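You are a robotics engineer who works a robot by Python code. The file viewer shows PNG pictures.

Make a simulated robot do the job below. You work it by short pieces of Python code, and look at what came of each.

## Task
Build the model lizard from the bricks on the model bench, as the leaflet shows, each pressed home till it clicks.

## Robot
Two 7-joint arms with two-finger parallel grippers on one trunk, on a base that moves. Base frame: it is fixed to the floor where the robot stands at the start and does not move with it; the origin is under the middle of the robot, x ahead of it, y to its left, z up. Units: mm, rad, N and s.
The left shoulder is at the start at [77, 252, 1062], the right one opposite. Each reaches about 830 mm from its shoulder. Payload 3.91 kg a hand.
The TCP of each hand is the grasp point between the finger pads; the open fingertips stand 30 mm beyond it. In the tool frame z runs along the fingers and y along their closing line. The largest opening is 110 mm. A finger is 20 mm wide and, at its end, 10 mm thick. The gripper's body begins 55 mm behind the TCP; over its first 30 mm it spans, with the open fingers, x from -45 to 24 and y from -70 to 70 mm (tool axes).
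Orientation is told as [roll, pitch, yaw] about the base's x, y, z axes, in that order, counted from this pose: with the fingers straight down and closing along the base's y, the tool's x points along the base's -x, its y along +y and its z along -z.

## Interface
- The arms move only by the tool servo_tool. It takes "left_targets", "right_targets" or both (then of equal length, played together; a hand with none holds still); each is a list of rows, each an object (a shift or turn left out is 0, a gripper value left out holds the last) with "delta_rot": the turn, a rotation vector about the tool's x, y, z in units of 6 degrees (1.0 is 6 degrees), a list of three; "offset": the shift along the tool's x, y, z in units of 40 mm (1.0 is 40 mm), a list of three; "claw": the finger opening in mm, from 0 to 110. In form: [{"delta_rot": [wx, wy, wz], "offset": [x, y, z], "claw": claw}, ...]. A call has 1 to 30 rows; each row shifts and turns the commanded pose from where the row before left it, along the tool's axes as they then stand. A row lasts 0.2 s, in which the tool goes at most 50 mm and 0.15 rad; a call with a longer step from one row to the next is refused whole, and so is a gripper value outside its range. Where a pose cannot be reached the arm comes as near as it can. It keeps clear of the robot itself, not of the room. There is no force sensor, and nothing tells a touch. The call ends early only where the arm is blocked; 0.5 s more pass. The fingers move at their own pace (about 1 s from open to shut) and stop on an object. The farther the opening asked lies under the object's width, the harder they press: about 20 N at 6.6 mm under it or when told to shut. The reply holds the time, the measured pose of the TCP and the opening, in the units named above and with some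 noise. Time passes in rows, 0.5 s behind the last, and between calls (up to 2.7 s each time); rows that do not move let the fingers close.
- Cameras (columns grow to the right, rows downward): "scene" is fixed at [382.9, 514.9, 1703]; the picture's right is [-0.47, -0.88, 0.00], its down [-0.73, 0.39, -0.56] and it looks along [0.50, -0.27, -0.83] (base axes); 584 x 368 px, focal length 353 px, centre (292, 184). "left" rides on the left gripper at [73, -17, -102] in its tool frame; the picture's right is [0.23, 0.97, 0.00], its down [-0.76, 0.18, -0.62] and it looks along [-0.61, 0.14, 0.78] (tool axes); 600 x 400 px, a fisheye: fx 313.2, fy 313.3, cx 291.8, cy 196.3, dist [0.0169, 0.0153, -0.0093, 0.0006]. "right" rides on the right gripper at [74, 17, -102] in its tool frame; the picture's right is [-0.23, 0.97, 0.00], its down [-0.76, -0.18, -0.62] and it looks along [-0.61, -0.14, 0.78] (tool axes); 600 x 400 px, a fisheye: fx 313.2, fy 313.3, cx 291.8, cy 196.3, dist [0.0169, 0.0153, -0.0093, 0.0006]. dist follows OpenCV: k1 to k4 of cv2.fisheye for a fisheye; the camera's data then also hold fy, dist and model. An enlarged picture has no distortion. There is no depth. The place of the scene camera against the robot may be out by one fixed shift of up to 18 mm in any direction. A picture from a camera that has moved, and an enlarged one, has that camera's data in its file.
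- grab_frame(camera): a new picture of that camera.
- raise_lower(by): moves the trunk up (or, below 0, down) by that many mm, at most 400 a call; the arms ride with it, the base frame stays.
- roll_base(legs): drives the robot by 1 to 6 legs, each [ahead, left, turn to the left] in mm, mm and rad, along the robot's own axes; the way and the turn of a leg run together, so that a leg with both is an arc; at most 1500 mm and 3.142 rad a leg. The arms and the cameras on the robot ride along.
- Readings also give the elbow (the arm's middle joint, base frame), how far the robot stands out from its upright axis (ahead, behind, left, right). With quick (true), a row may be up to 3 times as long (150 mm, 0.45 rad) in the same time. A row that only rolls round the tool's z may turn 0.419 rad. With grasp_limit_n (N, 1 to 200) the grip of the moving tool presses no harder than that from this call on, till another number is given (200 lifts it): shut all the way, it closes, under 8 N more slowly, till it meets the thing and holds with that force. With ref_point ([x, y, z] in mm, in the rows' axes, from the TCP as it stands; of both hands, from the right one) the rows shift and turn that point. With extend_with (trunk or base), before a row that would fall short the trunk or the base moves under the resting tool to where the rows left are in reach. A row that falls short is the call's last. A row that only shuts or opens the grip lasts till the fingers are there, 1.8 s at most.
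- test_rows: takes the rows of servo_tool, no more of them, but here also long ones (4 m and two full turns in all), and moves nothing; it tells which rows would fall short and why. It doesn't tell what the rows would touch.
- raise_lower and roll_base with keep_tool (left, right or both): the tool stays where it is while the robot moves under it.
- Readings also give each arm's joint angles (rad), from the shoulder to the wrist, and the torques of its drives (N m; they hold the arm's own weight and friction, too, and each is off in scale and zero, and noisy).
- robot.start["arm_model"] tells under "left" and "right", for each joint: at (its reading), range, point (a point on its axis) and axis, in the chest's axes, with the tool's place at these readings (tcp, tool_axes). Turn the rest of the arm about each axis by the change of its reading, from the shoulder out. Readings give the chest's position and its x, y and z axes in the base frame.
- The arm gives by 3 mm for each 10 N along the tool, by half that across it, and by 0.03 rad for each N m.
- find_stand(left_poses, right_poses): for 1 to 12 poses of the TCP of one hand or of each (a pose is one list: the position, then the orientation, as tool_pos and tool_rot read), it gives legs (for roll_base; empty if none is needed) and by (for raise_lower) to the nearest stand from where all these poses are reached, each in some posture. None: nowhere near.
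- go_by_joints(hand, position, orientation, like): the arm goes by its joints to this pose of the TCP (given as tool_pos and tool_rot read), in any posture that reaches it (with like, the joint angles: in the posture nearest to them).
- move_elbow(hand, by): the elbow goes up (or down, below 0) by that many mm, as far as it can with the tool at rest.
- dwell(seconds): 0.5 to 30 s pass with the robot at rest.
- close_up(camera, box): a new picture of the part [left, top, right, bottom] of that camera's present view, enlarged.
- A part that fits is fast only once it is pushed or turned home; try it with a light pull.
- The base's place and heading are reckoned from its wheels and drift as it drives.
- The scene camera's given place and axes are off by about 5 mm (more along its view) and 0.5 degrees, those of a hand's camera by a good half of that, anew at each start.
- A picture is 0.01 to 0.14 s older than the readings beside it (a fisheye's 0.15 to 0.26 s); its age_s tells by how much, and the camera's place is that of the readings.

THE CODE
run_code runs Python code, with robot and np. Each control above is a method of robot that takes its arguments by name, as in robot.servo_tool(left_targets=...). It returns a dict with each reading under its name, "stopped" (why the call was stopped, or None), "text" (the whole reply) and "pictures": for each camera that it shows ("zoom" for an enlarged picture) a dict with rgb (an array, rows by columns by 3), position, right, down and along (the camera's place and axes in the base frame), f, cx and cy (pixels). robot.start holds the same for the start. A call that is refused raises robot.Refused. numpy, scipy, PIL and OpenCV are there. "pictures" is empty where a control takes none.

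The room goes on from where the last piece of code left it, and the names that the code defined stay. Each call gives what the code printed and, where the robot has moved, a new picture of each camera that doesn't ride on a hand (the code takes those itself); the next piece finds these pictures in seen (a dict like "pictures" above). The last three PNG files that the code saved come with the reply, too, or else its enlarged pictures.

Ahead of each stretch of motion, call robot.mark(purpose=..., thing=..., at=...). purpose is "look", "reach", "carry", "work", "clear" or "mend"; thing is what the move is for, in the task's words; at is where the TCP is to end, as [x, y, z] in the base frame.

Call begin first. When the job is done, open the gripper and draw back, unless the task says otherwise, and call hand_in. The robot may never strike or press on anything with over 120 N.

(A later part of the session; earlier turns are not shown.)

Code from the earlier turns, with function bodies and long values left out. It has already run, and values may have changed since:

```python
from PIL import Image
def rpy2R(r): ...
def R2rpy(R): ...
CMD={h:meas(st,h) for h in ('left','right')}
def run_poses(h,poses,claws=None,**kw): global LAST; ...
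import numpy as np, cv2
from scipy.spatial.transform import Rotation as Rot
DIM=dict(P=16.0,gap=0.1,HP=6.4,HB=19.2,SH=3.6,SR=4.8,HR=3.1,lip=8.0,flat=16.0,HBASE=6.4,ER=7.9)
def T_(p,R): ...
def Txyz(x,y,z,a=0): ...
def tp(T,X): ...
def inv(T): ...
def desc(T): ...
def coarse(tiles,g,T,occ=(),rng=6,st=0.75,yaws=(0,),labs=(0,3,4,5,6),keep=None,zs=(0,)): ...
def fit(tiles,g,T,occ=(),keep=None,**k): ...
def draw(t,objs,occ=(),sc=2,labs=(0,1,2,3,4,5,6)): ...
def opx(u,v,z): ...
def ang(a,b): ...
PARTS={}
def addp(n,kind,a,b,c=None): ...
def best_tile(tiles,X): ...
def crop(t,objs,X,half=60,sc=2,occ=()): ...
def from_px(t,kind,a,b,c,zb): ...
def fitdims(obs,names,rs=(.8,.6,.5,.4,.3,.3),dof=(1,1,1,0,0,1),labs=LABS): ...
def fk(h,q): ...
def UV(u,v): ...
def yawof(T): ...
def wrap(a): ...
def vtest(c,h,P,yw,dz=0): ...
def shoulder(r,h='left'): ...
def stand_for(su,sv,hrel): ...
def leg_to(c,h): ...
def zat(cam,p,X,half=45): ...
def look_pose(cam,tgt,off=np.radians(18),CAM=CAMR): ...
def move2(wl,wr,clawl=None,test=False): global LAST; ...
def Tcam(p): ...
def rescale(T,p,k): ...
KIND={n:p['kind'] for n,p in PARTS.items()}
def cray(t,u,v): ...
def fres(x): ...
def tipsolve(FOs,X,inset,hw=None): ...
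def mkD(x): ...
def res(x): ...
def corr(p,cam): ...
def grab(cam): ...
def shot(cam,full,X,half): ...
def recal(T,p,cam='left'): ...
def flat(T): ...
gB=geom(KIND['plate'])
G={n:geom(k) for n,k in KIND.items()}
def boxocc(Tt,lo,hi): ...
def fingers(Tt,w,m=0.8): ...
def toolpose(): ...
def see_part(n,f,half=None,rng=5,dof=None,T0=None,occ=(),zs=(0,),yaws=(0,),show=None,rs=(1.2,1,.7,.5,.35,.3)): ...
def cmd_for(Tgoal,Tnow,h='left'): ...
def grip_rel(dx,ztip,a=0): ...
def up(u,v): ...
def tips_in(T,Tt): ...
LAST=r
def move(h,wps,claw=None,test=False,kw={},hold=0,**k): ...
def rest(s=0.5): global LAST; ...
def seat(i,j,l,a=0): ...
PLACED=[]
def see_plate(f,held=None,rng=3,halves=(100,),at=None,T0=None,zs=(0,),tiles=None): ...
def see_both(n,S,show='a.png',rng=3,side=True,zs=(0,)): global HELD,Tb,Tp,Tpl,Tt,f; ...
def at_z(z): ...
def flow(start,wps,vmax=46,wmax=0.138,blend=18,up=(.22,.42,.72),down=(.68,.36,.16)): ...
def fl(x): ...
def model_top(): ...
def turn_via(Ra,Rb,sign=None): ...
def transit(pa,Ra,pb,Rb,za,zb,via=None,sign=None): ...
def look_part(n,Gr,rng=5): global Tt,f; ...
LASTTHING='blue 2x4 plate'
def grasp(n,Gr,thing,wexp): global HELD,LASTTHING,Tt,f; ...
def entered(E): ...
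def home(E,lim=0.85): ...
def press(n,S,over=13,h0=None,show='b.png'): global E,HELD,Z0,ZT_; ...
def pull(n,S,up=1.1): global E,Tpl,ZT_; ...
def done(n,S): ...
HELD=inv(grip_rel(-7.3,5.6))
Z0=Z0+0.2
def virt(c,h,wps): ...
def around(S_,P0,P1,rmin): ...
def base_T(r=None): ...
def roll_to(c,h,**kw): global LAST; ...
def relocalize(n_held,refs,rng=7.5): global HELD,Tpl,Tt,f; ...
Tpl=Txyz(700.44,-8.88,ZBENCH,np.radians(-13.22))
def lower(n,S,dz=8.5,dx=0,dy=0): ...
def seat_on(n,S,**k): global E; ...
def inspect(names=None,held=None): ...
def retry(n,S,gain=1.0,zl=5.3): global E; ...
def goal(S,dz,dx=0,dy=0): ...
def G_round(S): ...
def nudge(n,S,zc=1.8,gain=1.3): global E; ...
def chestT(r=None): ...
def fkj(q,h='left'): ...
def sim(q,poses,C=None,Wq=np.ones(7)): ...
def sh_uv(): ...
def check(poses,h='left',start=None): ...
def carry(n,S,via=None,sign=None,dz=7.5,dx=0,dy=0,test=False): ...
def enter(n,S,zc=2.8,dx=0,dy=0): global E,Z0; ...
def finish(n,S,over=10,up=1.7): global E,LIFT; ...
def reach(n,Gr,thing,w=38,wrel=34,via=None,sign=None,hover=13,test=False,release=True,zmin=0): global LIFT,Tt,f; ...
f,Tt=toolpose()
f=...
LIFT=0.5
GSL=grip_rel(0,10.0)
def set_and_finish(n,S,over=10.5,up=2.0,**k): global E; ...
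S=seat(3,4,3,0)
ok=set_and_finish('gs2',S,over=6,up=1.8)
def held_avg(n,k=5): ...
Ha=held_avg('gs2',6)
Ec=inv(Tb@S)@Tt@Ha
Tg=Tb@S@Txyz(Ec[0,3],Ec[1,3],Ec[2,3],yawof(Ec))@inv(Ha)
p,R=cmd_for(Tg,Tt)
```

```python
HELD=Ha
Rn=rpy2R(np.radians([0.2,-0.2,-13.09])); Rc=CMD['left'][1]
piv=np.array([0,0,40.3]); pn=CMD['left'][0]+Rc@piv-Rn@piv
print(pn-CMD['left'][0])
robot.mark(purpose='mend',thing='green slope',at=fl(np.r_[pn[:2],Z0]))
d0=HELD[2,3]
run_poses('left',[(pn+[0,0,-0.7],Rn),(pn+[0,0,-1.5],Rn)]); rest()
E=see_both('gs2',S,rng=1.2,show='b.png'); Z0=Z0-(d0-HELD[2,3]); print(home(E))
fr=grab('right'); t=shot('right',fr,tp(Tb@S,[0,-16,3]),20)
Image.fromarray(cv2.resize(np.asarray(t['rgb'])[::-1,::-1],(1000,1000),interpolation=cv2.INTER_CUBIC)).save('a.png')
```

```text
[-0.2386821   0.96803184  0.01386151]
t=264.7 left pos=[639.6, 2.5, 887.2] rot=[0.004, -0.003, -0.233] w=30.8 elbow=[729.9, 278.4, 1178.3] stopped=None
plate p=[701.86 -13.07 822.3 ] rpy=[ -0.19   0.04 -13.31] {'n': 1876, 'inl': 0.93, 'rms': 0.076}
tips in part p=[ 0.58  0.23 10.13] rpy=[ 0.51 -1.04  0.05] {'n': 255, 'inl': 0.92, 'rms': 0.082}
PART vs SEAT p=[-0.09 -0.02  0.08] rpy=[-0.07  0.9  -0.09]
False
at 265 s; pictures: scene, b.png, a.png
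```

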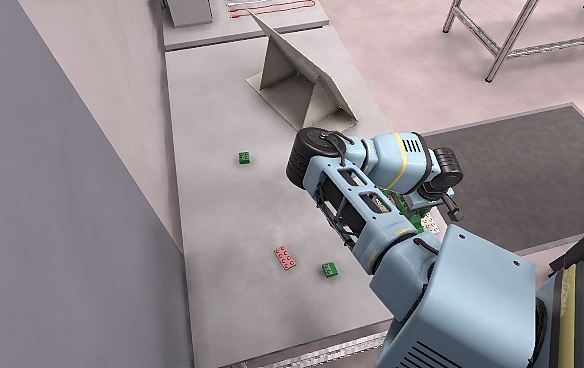

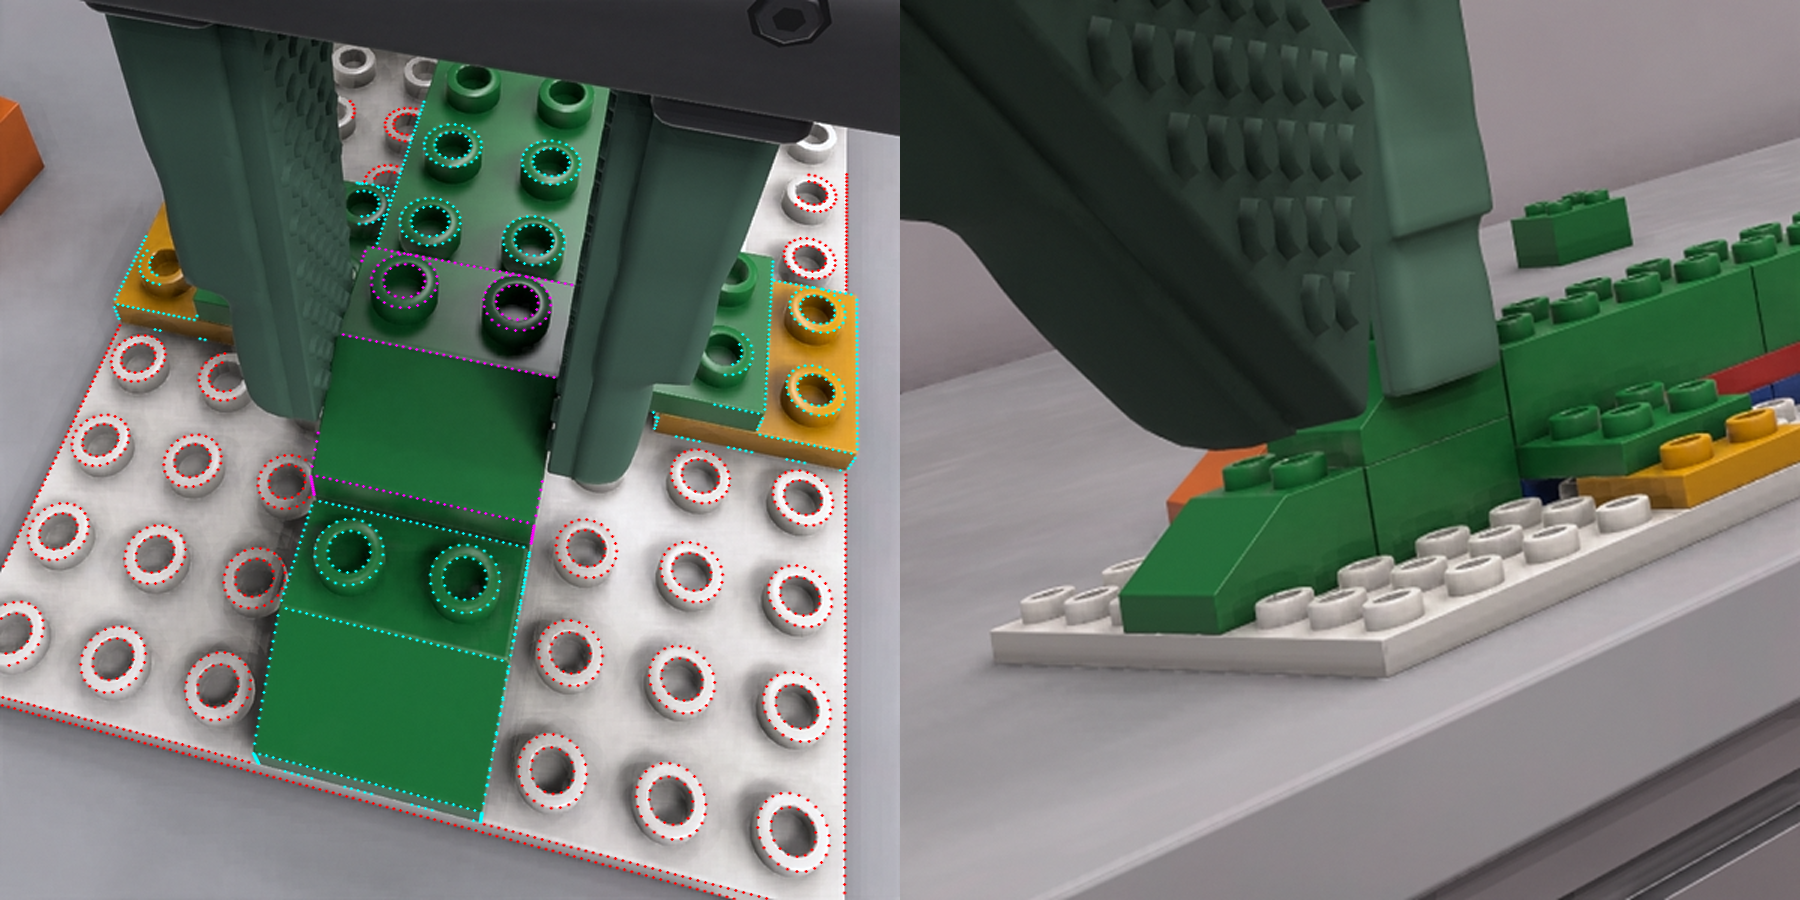

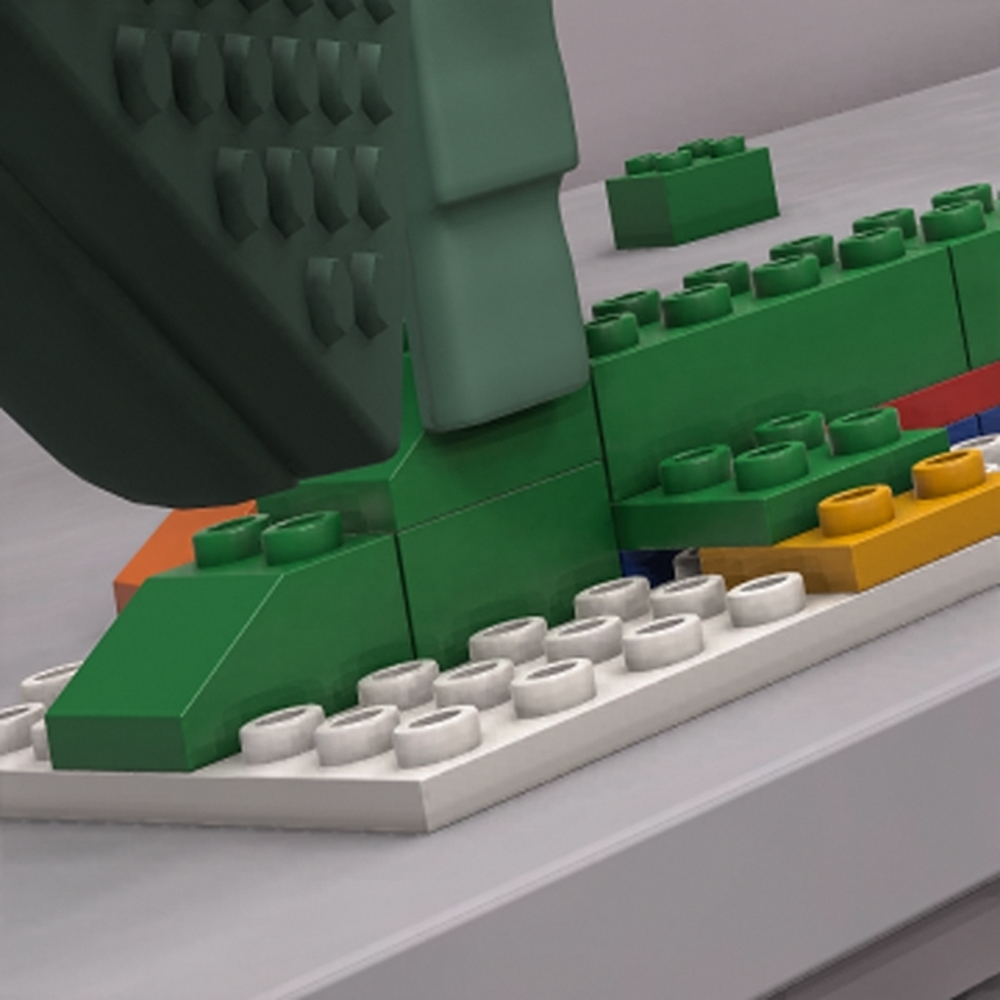

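```python
def pullcheck(n,S,up=1.8,at=(0,-16,3),half=20):
    global E,LIFT
    z0=Tb[2,3]; r0=LAST['left_tool_pos'][2]
    E=pull(n,S,up=up); LIFT=0.5*(Tb[2,3]-z0+LAST['left_tool_pos'][2]-r0); print('lift',round(LIFT,1), home(E))
    fr=grab('right'); t=shot('right',fr,tp(Tb@S,list(at)),half)
    Image.fromarray(cv2.resize(np.asarray(t['rgb'])[::-1,::-1],(1000,1000),interpolation=cv2.INTER_CUBIC)).save('b.png')
pullcheck('gs2',S,up=2.2)
```

```text
t=266.1 left pos=[639.8, 2.4, 887.3] rot=[0.002, -0.002, -0.233] w=30.7 elbow=[729.3, 280.1, 1179.5] stopped=None
plate p=[702.49 -10.34 822.66] rpy=[ -0.07   0.11 -13.27] {'n': 1878, 'inl': 0.93, 'rms': 0.075}
tips in part p=[ 0.62  0.24 10.05] rpy=[ 0.53 -1.07  0.06] {'n': 256, 'inl': 0.92, 'rms': 0.084}
PART vs SEAT p=[-0.11  0.01  0.2 ] rpy=[-0.16  1.05 -0.13]
lift 0.3 False
at 267 s; pictures: scene, a.png, b.png
```

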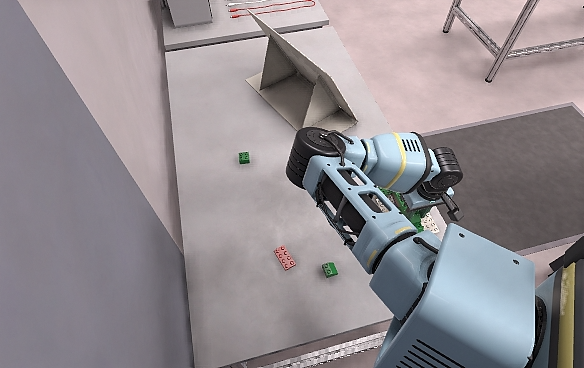

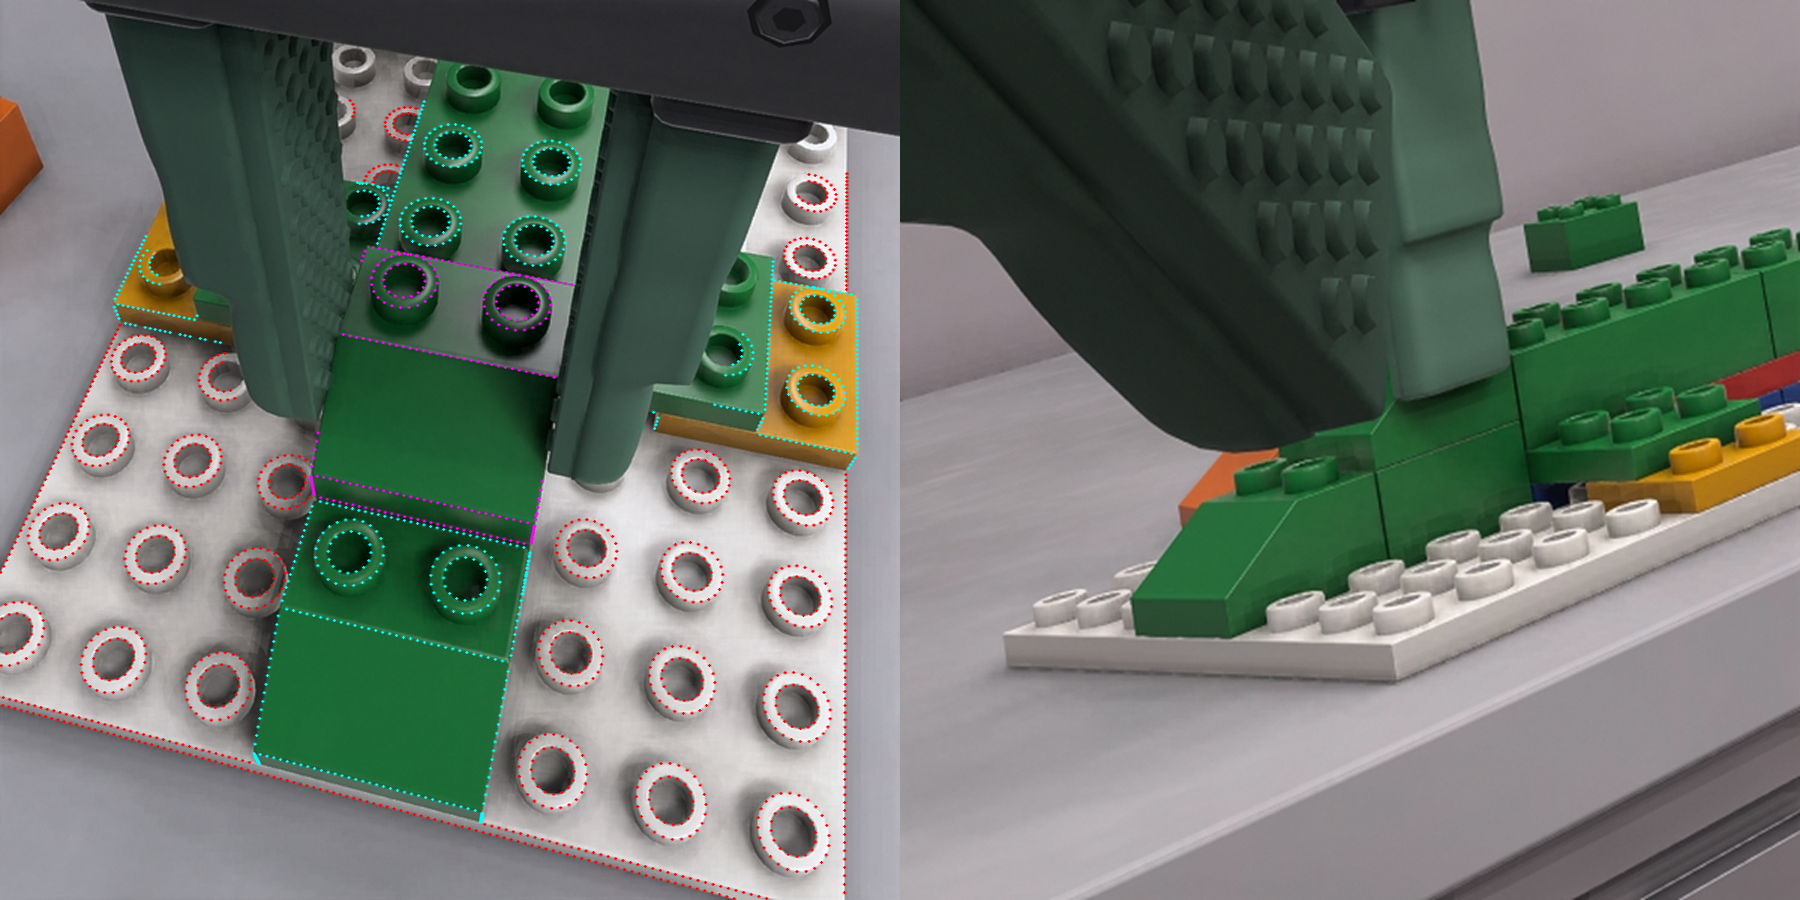

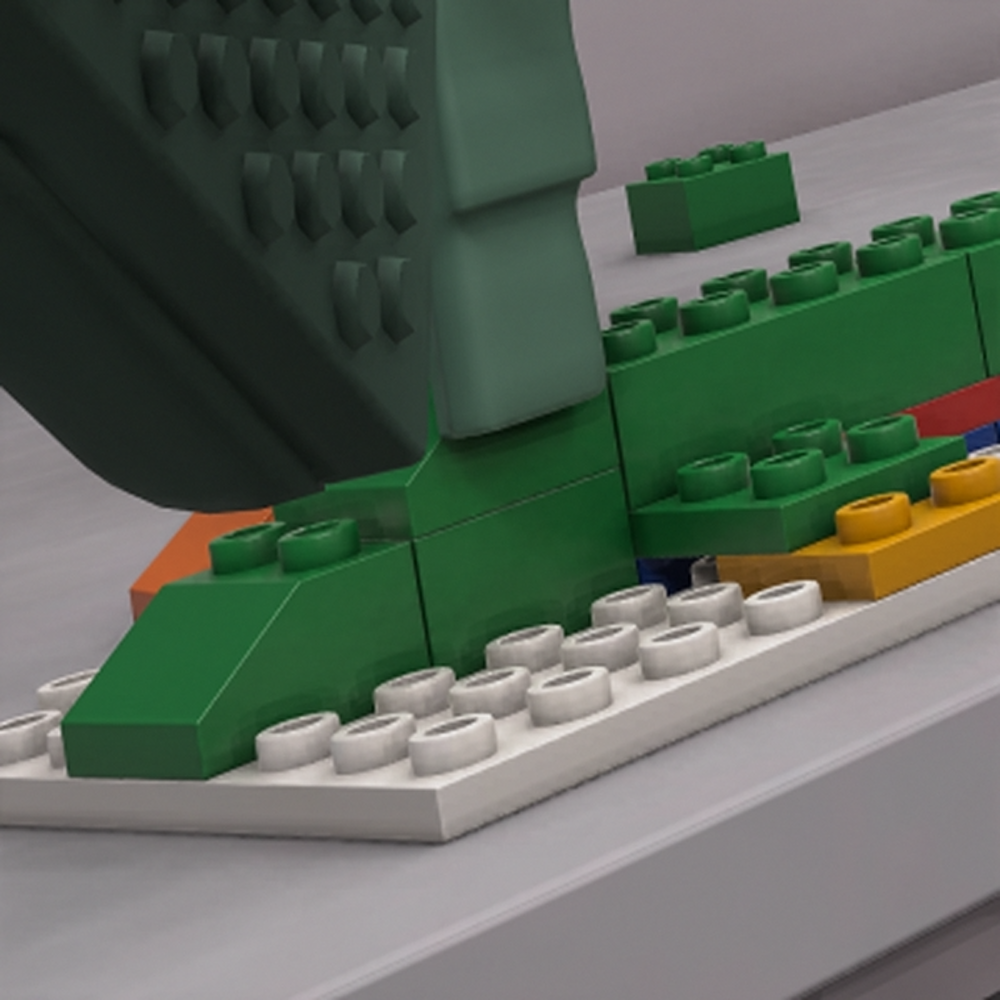

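```python
pullcheck('gs2',S,up=3.7); print(LAST['left_tool_pos'],CMD['left'][0],Z0)
```

```text
t=267.5 left pos=[640.3, 1.4, 888.3] rot=[0.004, -0.004, -0.231] w=30.7 elbow=[730.6, 276.6, 1180.0] stopped=None
plate p=[701.24 -11.61 824.08] rpy=[ -0.3    0.31 -13.28] {'n': 1875, 'inl': 0.93, 'rms': 0.076}
tips in part p=[ 0.56  0.25 10.1 ] rpy=[ 0.63 -0.94  0.13] {'n': 254, 'inl': 0.94, 'rms': 0.085}
PART vs SEAT p=[-0.08  0.    0.17] rpy=[-0.26  0.53 -0.17]
lift 1.3 False
[640.3, 1.5, 888.6] [639.15841754   1.66249312 889.00698542] 885.6069854207842
at 268 s; pictures: scene, a.png, b.png
```

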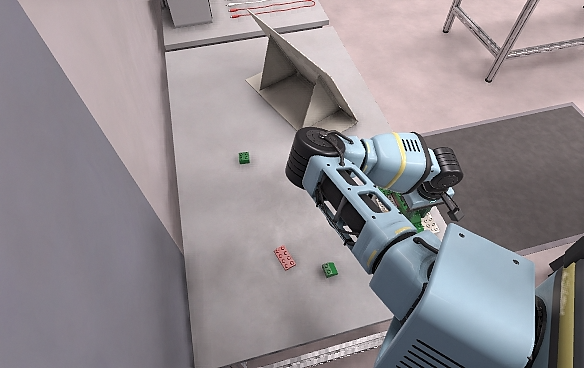

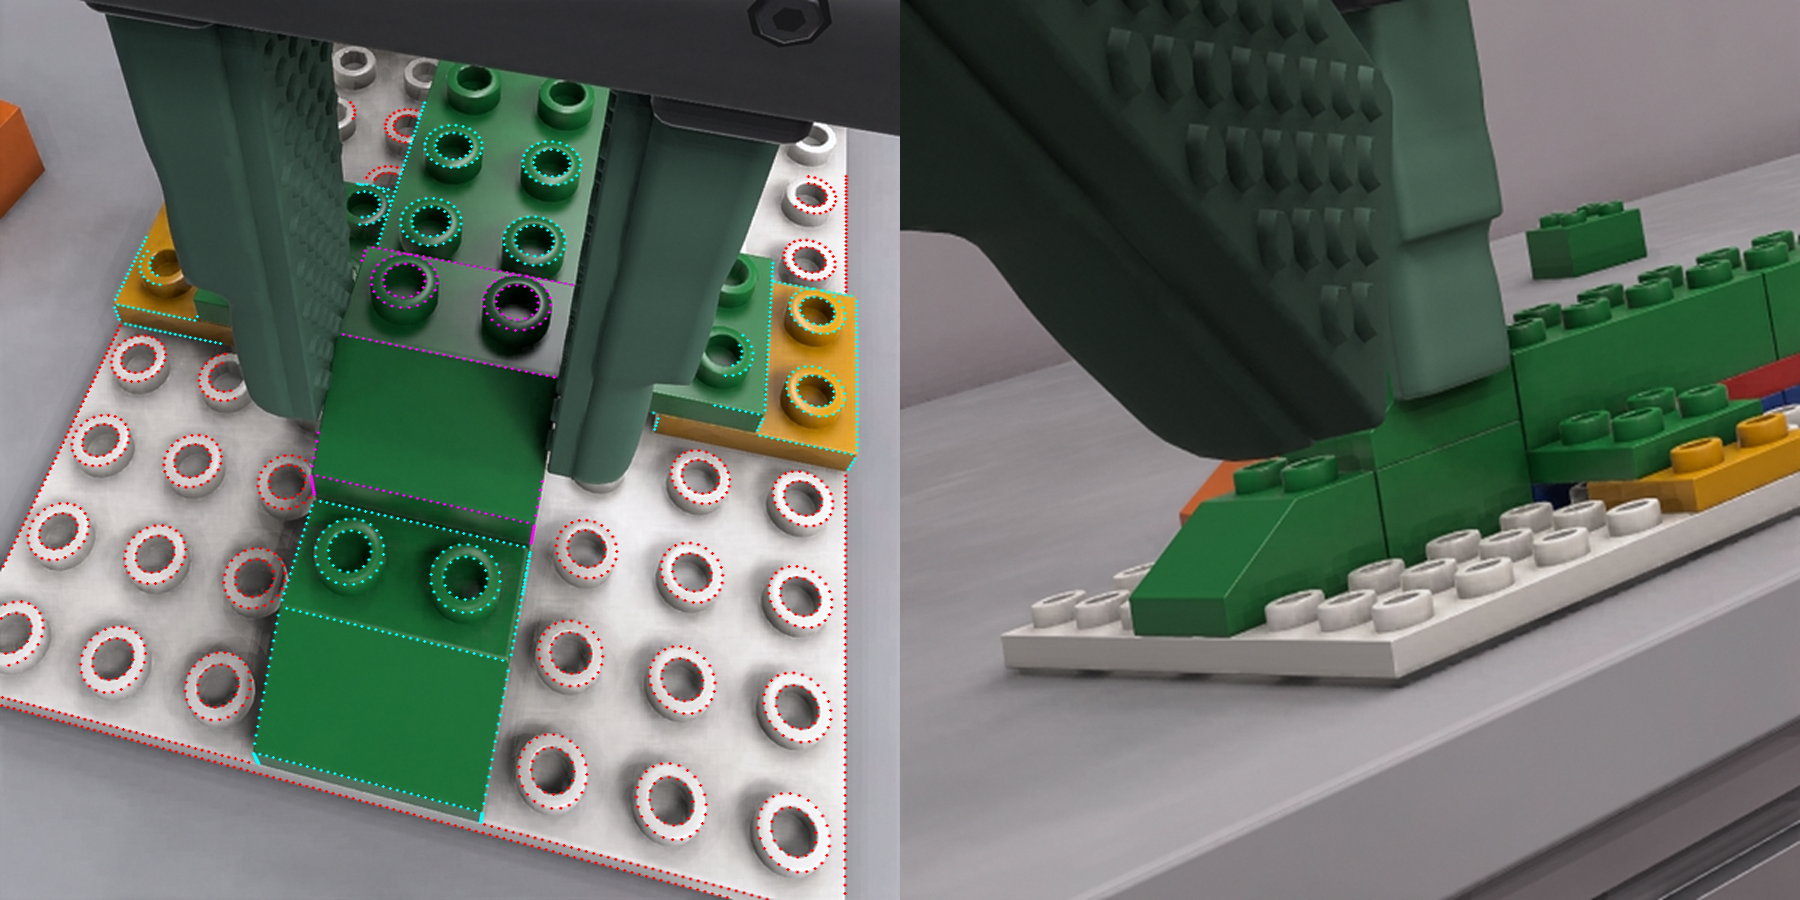

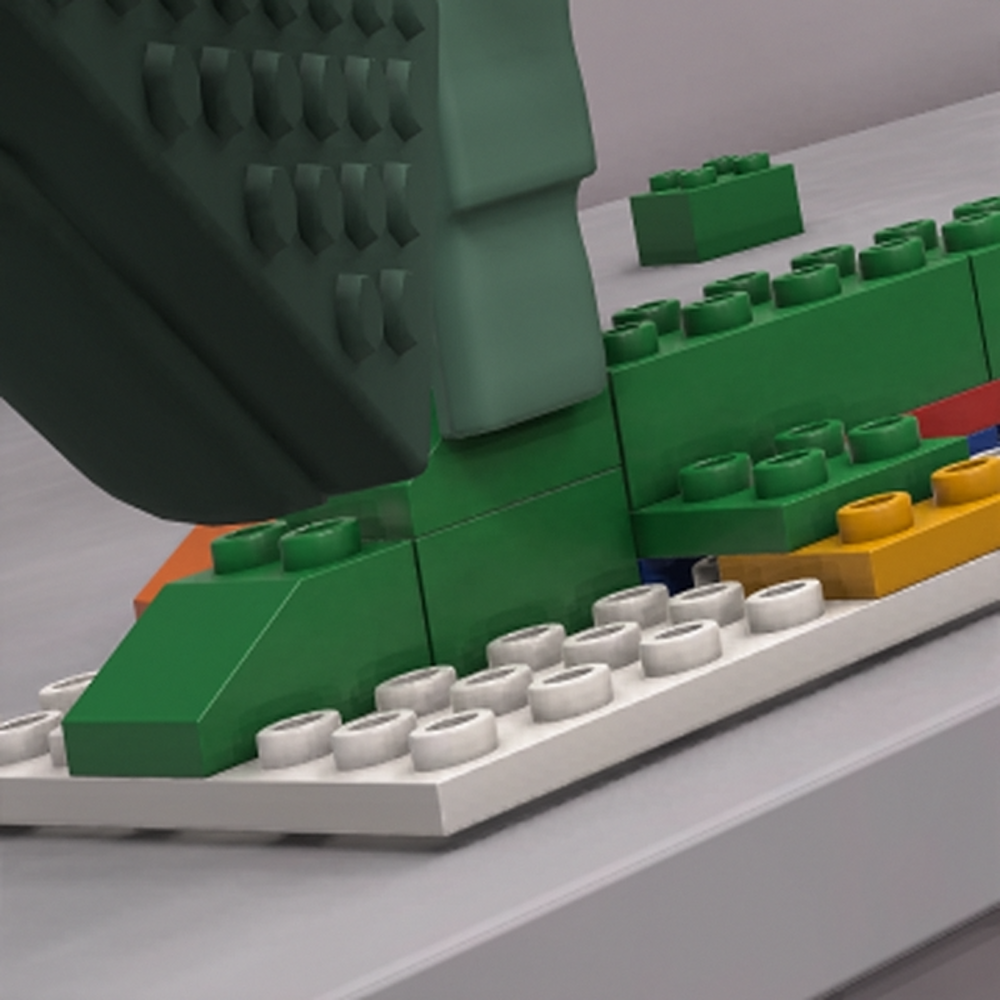

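```python
done('gs2',S); LIFT=1.8
FIXT=False
def see_both(n,S,show='a.png',rng=3,side=True,zs=(0,)):
    global HELD,Tpl,Tt,Tp,Tb,f
    f,Tt=toolpose(); tl=0 if FIXT else 1
    Tp,q1,t1=see_part(n,f,T0=Tt@HELD,rng=1.8,dof=(1,1,1,tl,tl,int(KIND[n][0]!='round')),zs=zs); HELD=inv(Tt)@Tp
    Tb,q2,ts=see_plate(f,(n,Tp),rng=rng,halves=(110,))
    E=inv(Tb@S)@Tp
    print('plate',desc(Tb),q2); print('tips in part',desc(tips_in(Tp,Tt)),q1); print('PART vs SEAT',desc(E))
    if FIXT:
        try:
            T6,q6=fit([t1],G[n],Tp,fingers(Tt,LAST['left_gripper_width']),dof=(1,1,1,1,1,int(KIND[n][0]!='round')),rs=(.7,.5,.35,.3)); print('   free tilt',desc(inv(Tb@S)@T6),q6)
        except Exception as e: print(e)
    Tpl=flat(Tb)
    if show:
        oc=fingers(Tt,LAST['left_gripper_width'])
        im=draw(ts[0],[(gB,Tb,(255,0,0)),(G[n],Tp,(255,0,255))]+[(G[m],Tb@Sm,(0,255,255)) for m,Sm in PLACED],oc,sc=1.5)[::-1,::-1]
        if side:
            fr=grab('right'); t=shot('right',fr,tp(Tb@S,[0,0,8]),32); im=np.hstack([im,cv2.resize(np.asarray(t['rgb'])[::-1,::-1],(900,900),interpolation=cv2.INTER_CUBIC)])
        Image.fromarray(im).save(show)
    return E
def grasp(n,Gr,thing,wexp):
    global HELD,LASTTHING,f,Tt
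    T=PARTS[n]['T']; p,R=cmd_for(T@Gr,Tt); p0=CMD['left'][0]; LASTTHING=thing
    robot.mark(purpose='reach',thing=thing,at=fl(p))
    mid=np.r_[p[:2],p[2]+0.35*(p0[2]-p[2])]
    r=run_poses('left',[(mid,R),(p,R),(p,R),(p,R)],[None,None,None,0])
    f,Tt=toolpose(); tl=0 if FIXT else 1; T0=Tt@inv(Gr)
    T,q,t=see_part(n,f,T0=T0,rng=2.4,dof=(1,1,1,tl,tl,int(KIND[n][0]!='round')),show='b.png'); HELD=inv(Tt)@T
    print('tips in part',desc(tips_in(T,Tt)),q)
    return abs(r['left_gripper_width']-wexp)<1.2 and q['inl']>0.6
FIXT=True
via=around(sh_uv(),CMD['left'][0],PARTS['os']['T'][:3,3],255)
ok=reach('os',GSL,'orange slope',w=47,wrel=42,via=via,hover=15); print(ok)
```

```text
elbow v max 495.0 q end [ 1.39  1.43 -1.71  2.02  1.27 -1.12  1.28]
t=268.6 left pos=[640.4, 1.3, 888.8] rot=[0.0, -0.003, -0.23] w=41.5 elbow=[730.6, 276.6, 1180.0] stopped=None
t=270.4 left pos=[705.9, 110.2, 875.6] rot=[-0.004, -0.001, -0.438] w=46.6 elbow=[717.8, 382.4, 1205.8] stopped=None
elbow uv [206. 493.] q [1.344, 1.442, -1.665, 2.023, 1.264, -1.121, 1.278]
os p=[704.45 107.93 822.08] rpy=[  0.     0.   -25.26] {'n': 298, 'inl': 0.98, 'rms': 0.087} moved [-1.9  0.4  0.5]
tips in part p=[ 0.37  2.72 24.15] rpy=[-0.14  0.04  0.11]
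True
at 271 s; pictures: scene, a.png
```

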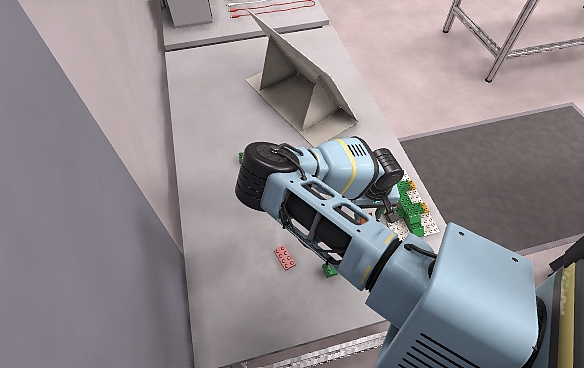

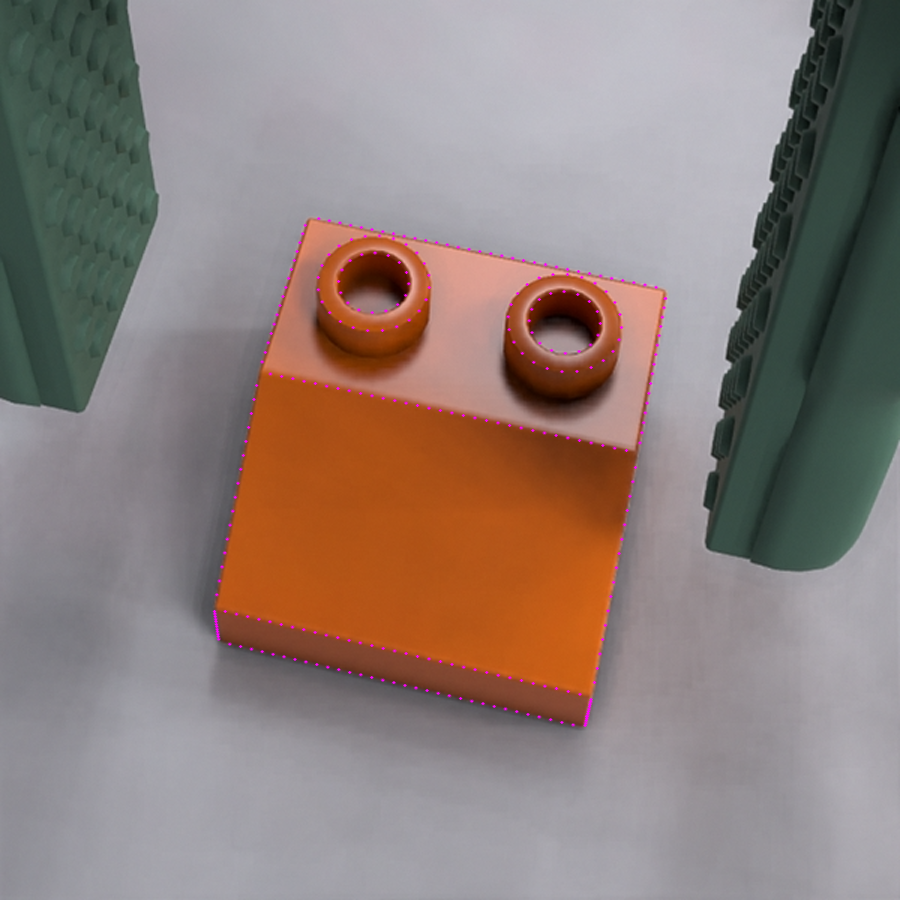

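```python
ok=grasp('os',GSL,'orange slope',30.8); print(ok)
S=seat(5,4,5,0)
if ok:
    E=carry('os',S,dz=9.0,dx=1.2)
```

```text
t=272.2 left pos=[705.6, 107.0, 861.0] rot=[-0.004, -0.003, -0.448] w=30.8 elbow=[720.7, 377.9, 1201.7] stopped=None
tips in part p=[ 0.68  0.22 10.32] rpy=[-0.    0.   -0.08] {'n': 257, 'inl': 0.96, 'rms': 0.086}
True
elbow v max 494.0 q end [ 1.44  1.13 -1.58  1.91  1.32 -1.32  1.64]
t=274.3 left pos=[670.0, -6.6, 907.4] rot=[-0.001, -0.003, -0.228] w=30.7 elbow=[732.3, 281.3, 1188.6] stopped=None
q [1.48, 1.133, -1.634, 1.911, 1.325, -1.295, 1.649]
plate p=[702.38 -11.07 822.89] rpy=[ -0.1    0.08 -13.26] {'n': 2397, 'inl': 0.85, 'rms': 0.086}
tips in part p=[ 0.55  0.29 10.69] rpy=[-0.    0.   -0.17] {'n': 254, 'inl': 0.99, 'rms': 0.067}
PART vs SEAT p=[ 0.33 -1.64  8.06] rpy=[ 0.07 -0.05  0.34]
   free tilt p=[ 0.31 -1.72  8.03] rpy=[-0.35  0.07  0.1 ] {'n': 254, 'inl': 0.98, 'rms': 0.066}
at 275 s; pictures: scene, b.png, a.png
```

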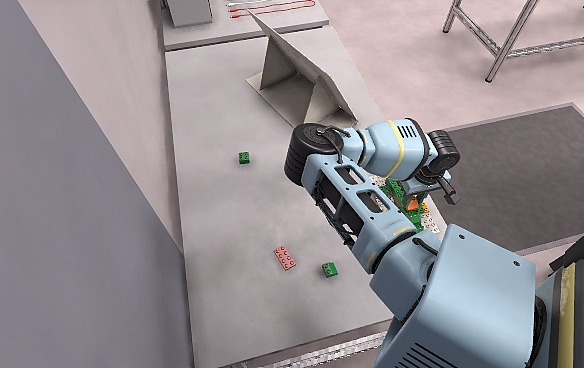

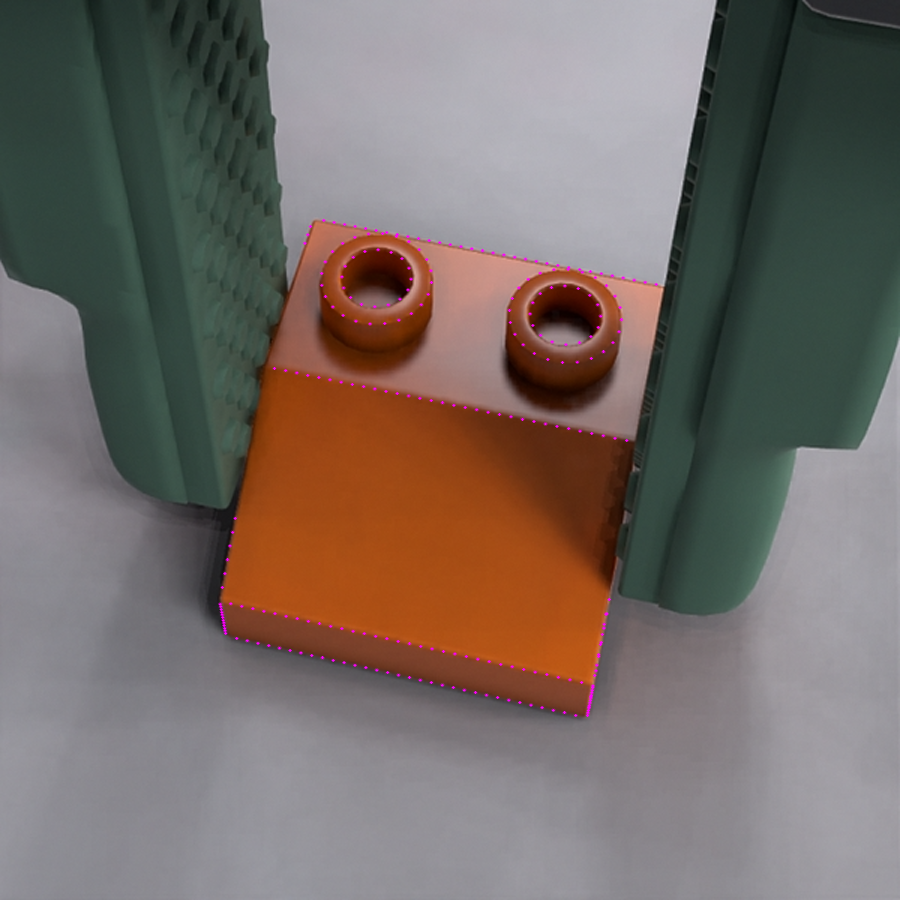

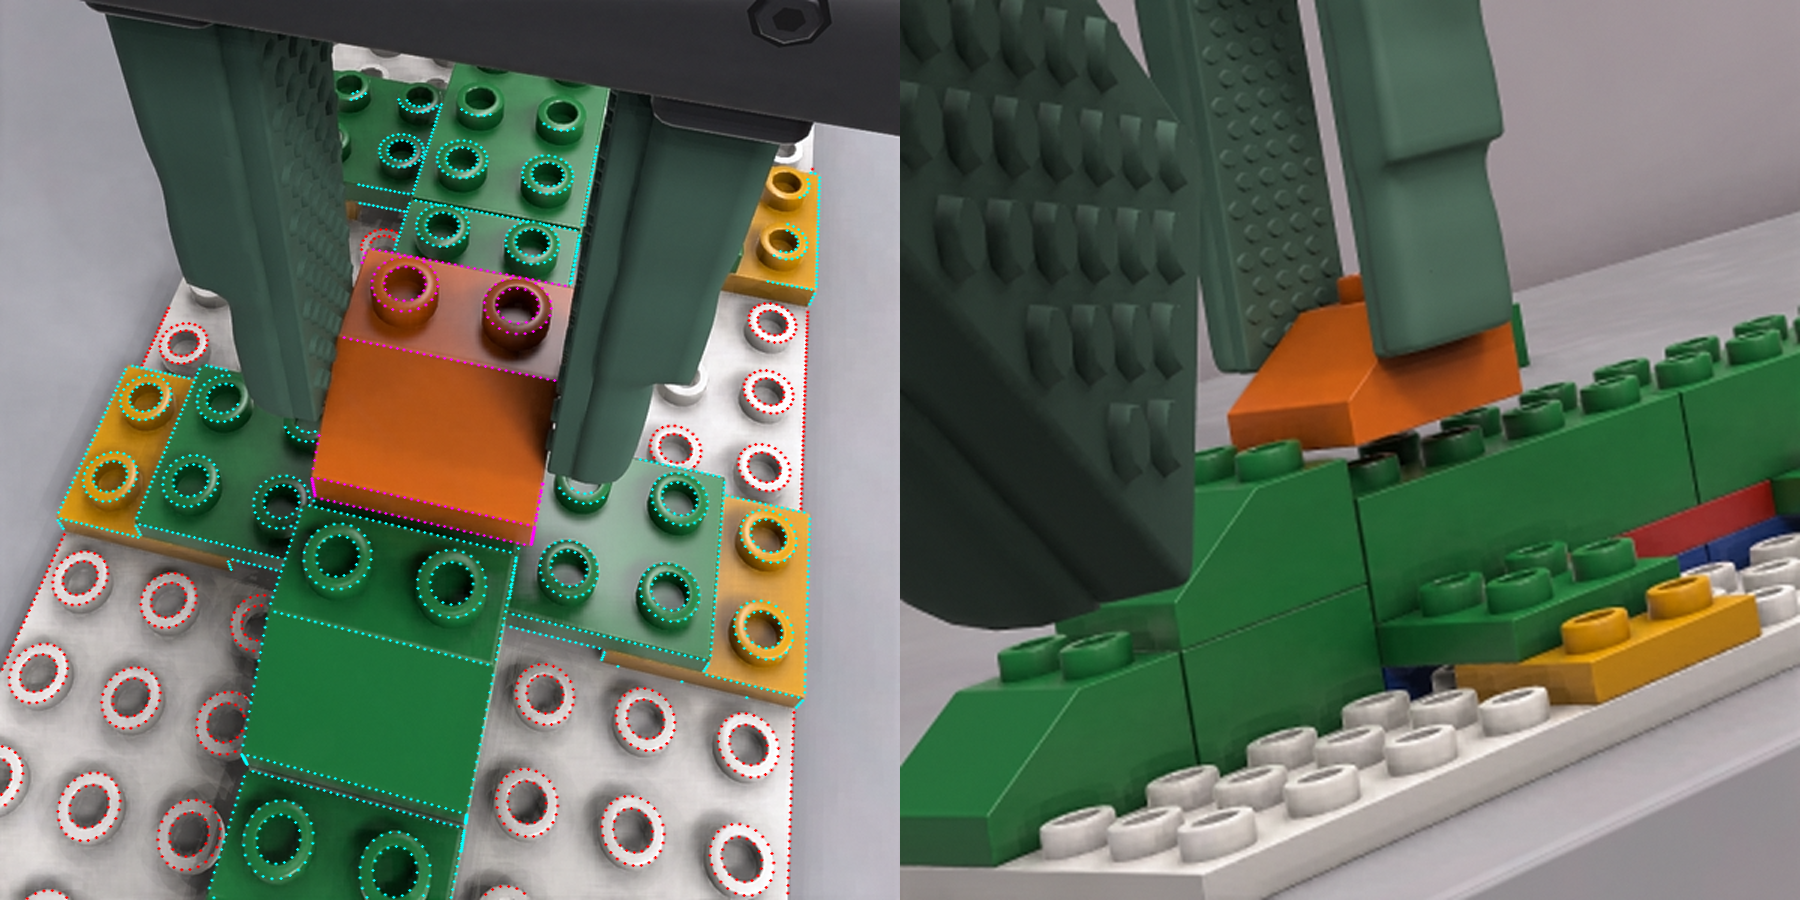

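```python
ok=set_and_finish('os',S,over=6.5,up=2.4,dx=0.1); print(ok)
```

```text
t=275.3 left pos=[672.1, -4.6, 906.2] rot=[-0.003, -0.002, -0.237] w=30.7 elbow=[730.5, 285.2, 1187.8] stopped=None
plate p=[701.56 -11.08 822.97] rpy=[ -0.11   0.03 -13.27] {'n': 2316, 'inl': 0.88, 'rms': 0.084}
tips in part p=[ 0.58  0.29 10.6 ] rpy=[-0.    0.   -0.19] {'n': 255, 'inl': 0.97, 'rms': 0.066}
PART vs SEAT p=[-0.17  0.28  7.17] rpy=[ 0.07 -0.06 -0.15]
   free tilt p=[-0.17  0.19  7.14] rpy=[-0.35  0.03 -0.4 ] {'n': 254, 'inl': 0.97, 'rms': 0.064}
t=276.8 left pos=[672.2, -4.5, 903.5] rot=[-0.003, -0.002, -0.235] w=30.7 elbow=[730.3, 284.5, 1186.2] stopped=None
plate p=[701.92 -12.12 821.69] rpy=[ -0.13  -0.08 -13.3 ] {'n': 2318, 'inl': 0.88, 'rms': 0.083}
tips in part p=[ 0.43  0.22 10.86] rpy=[-0.    0.   -0.17] {'n': 255, 'inl': 0.83, 'rms': 0.076}
PART vs SEAT p=[0.3  0.08 3.58] rpy=[ 0.06 -0.05 -0.04]
   free tilt p=[0.95 0.47 2.9 ] rpy=[ 1.11 -0.82  0.65] {'n': 246, 'inl': 0.86, 'rms': 0.085}
entered True
t=278.3 left pos=[671.4, -5.1, 900.5] rot=[-0.003, -0.003, -0.235] w=30.7 elbow=[730.0, 281.8, 1186.0] stopped=None
plate p=[702.96 -12.09 821.98] rpy=[ -0.13  -0.02 -13.4 ] {'n': 2294, 'inl': 0.89, 'rms': 0.085}
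tips in part p=[ 0.52  0.24 10.73] rpy=[-0.    0.   -0.18] {'n': 254, 'inl': 0.85, 'rms': 0.078}
PART vs SEAT p=[0.23 0.01 0.18] rpy=[ 0.09 -0.1   0.02]
   free tilt p=[ 0.16 -0.06  0.19] rpy=[-0.2   0.14 -0.16] {'n': 254, 'inl': 0.85, 'rms': 0.075}
torques [8.46, 2.37, 4.02, -0.14, -0.35, 0.87, 0.11]
t=279.7 left pos=[671.8, -4.7, 902.0] rot=[-0.003, 0.0, -0.237] w=30.7 elbow=[732.1, 284.3, 1183.3] stopped=None
plate p=[701.4  -11.31 823.47] rpy=[ -0.13   0.19 -13.41] {'n': 2294, 'inl': 0.88, 'rms': 0.084}
tips in part p=[ 0.59  0.25 10.52] rpy=[-0.    0.   -0.19] {'n': 255, 'inl': 0.84, 'rms': 0.074}
PART vs SEAT p=[0.16 0.02 0.42] rpy=[ 0.08 -0.1   0.02]
   free tilt p=[ 0.09 -0.04  0.41] rpy=[-0.22  0.21 -0.17] {'n': 255, 'inl': 0.84, 'rms': 0.069}
lift 1.6
True
at 280 s; pictures: scene, b.png, a.png
```

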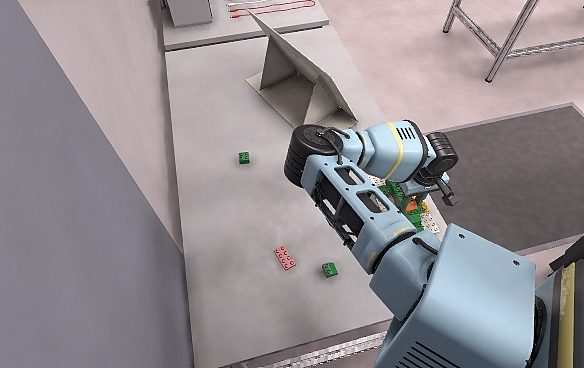

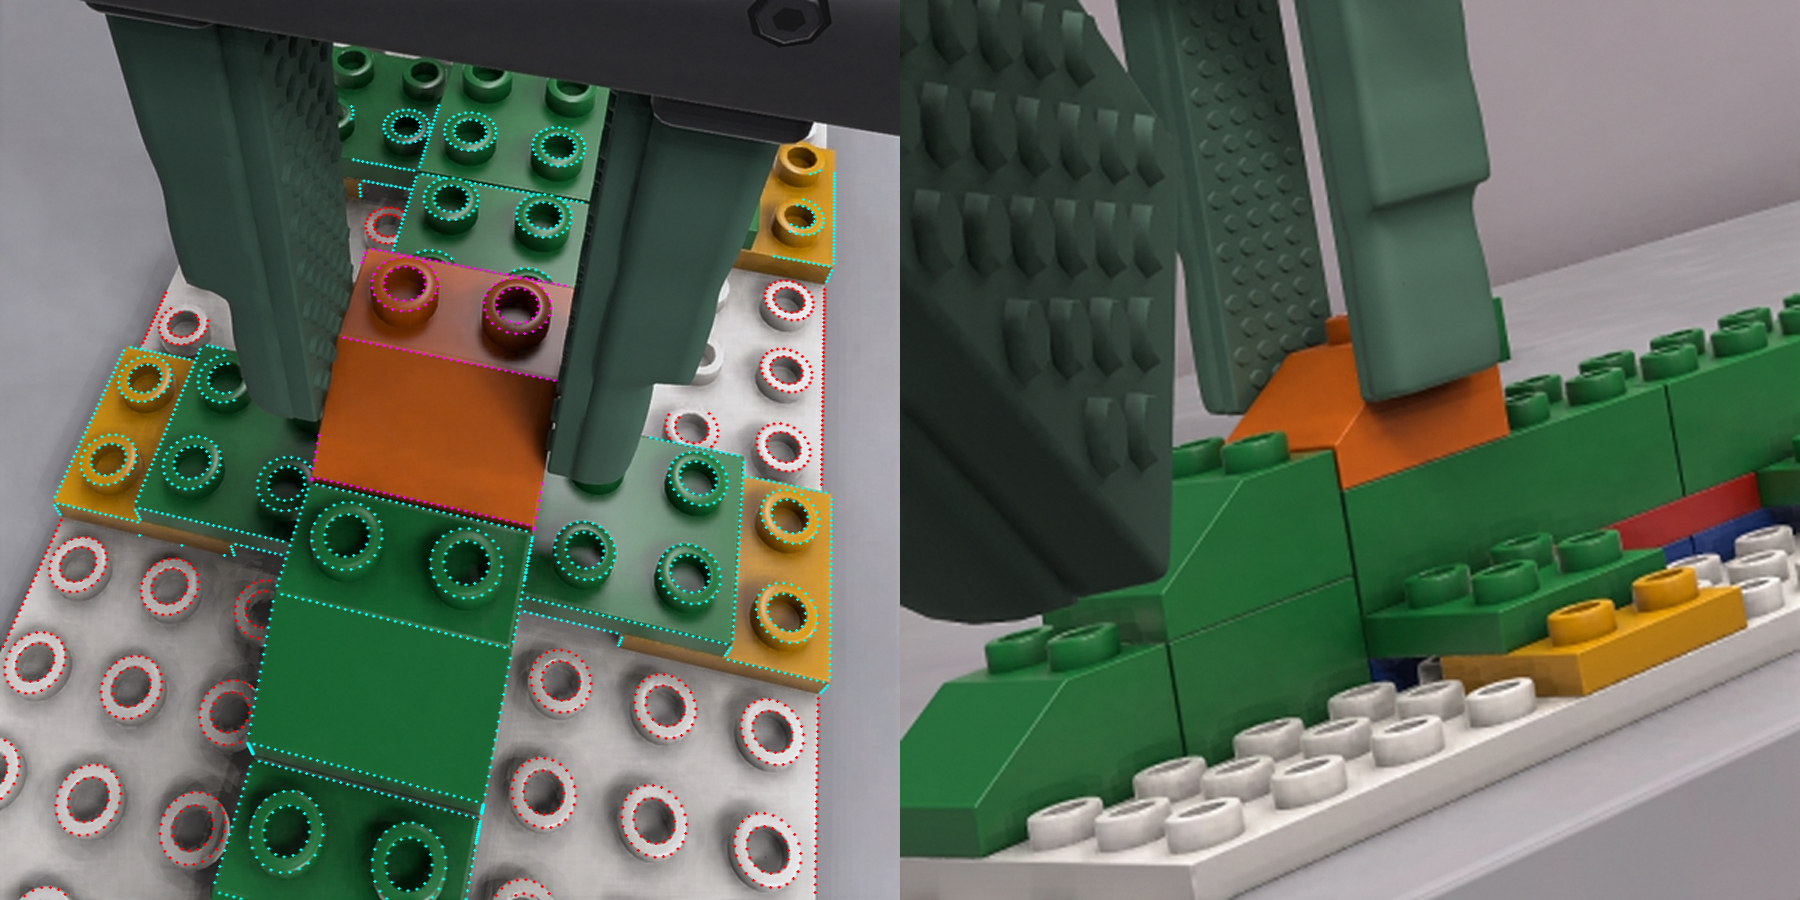

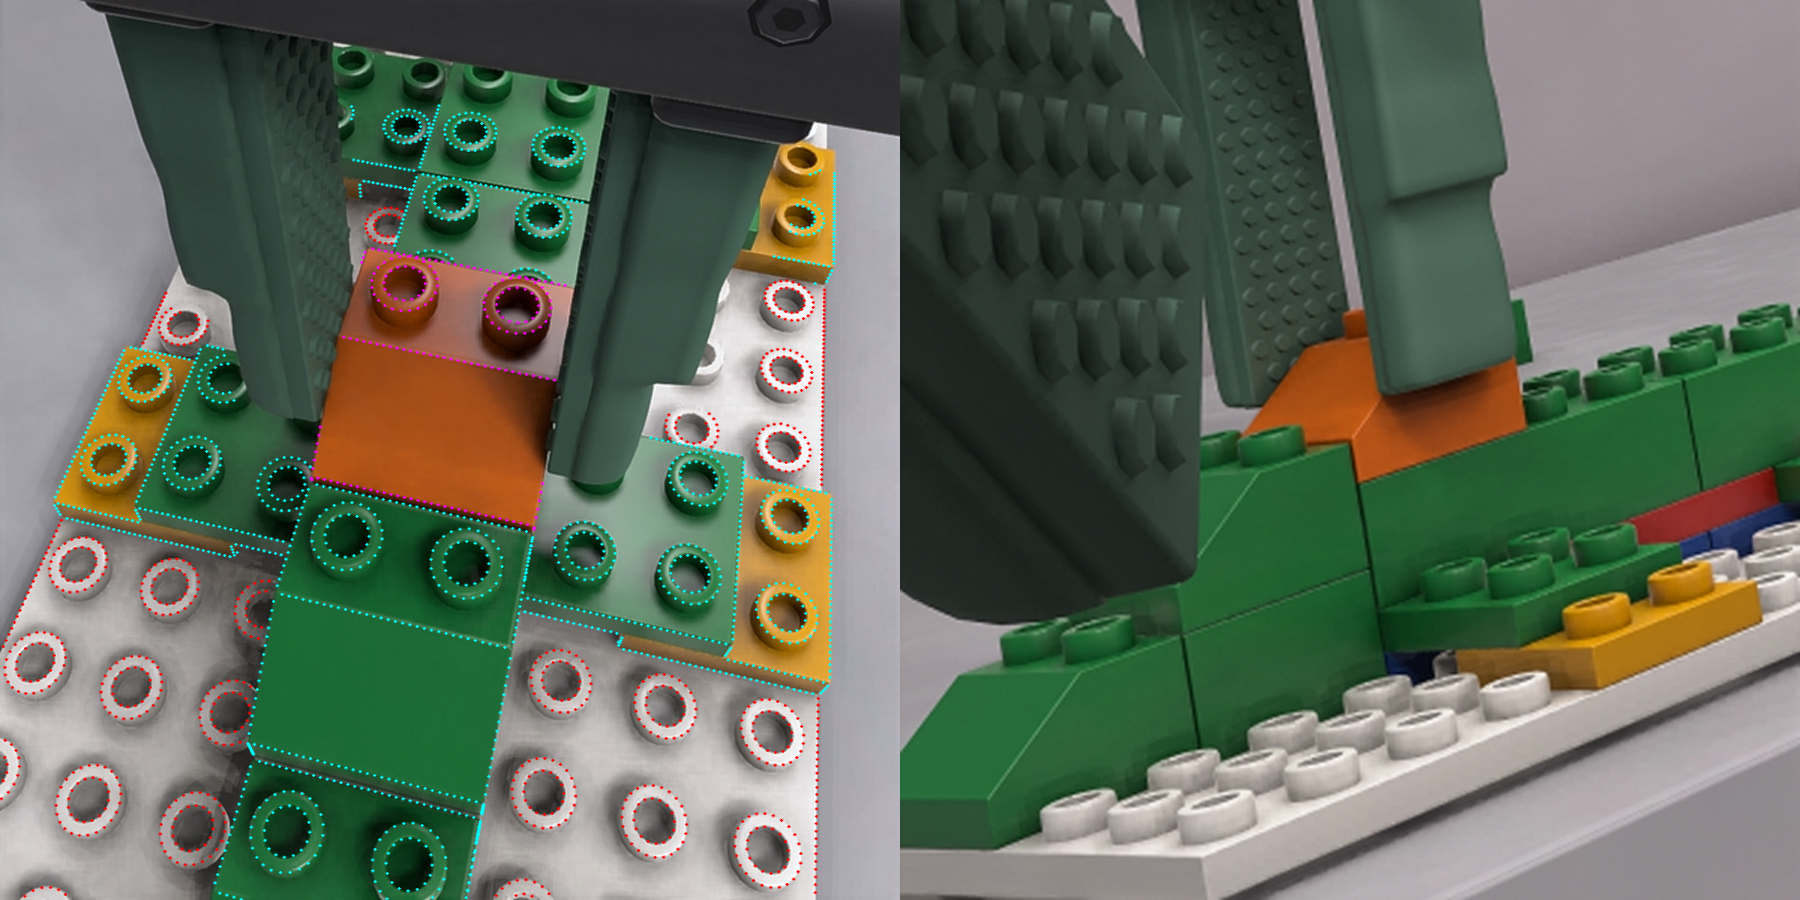

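```python
FIXT=False
GRP=grip_rel(-6.5,DIM['HP']+0.6)
via=around(sh_uv(),CMD['left'][0],PARTS['red24']['T'][:3,3],275); print(via)
try: reach('red24',GRP,'red 2x4 plate',wrel=42,via=via,test=True)
except Exception as e: print(e)
```

```text
[694.21520909 176.93340699]
elbow v max 621.0 q end [ 1.31  2.07 -1.97  2.12  1.29 -0.75  1.23]
ok 13
at 280 s; pictures: scene
```

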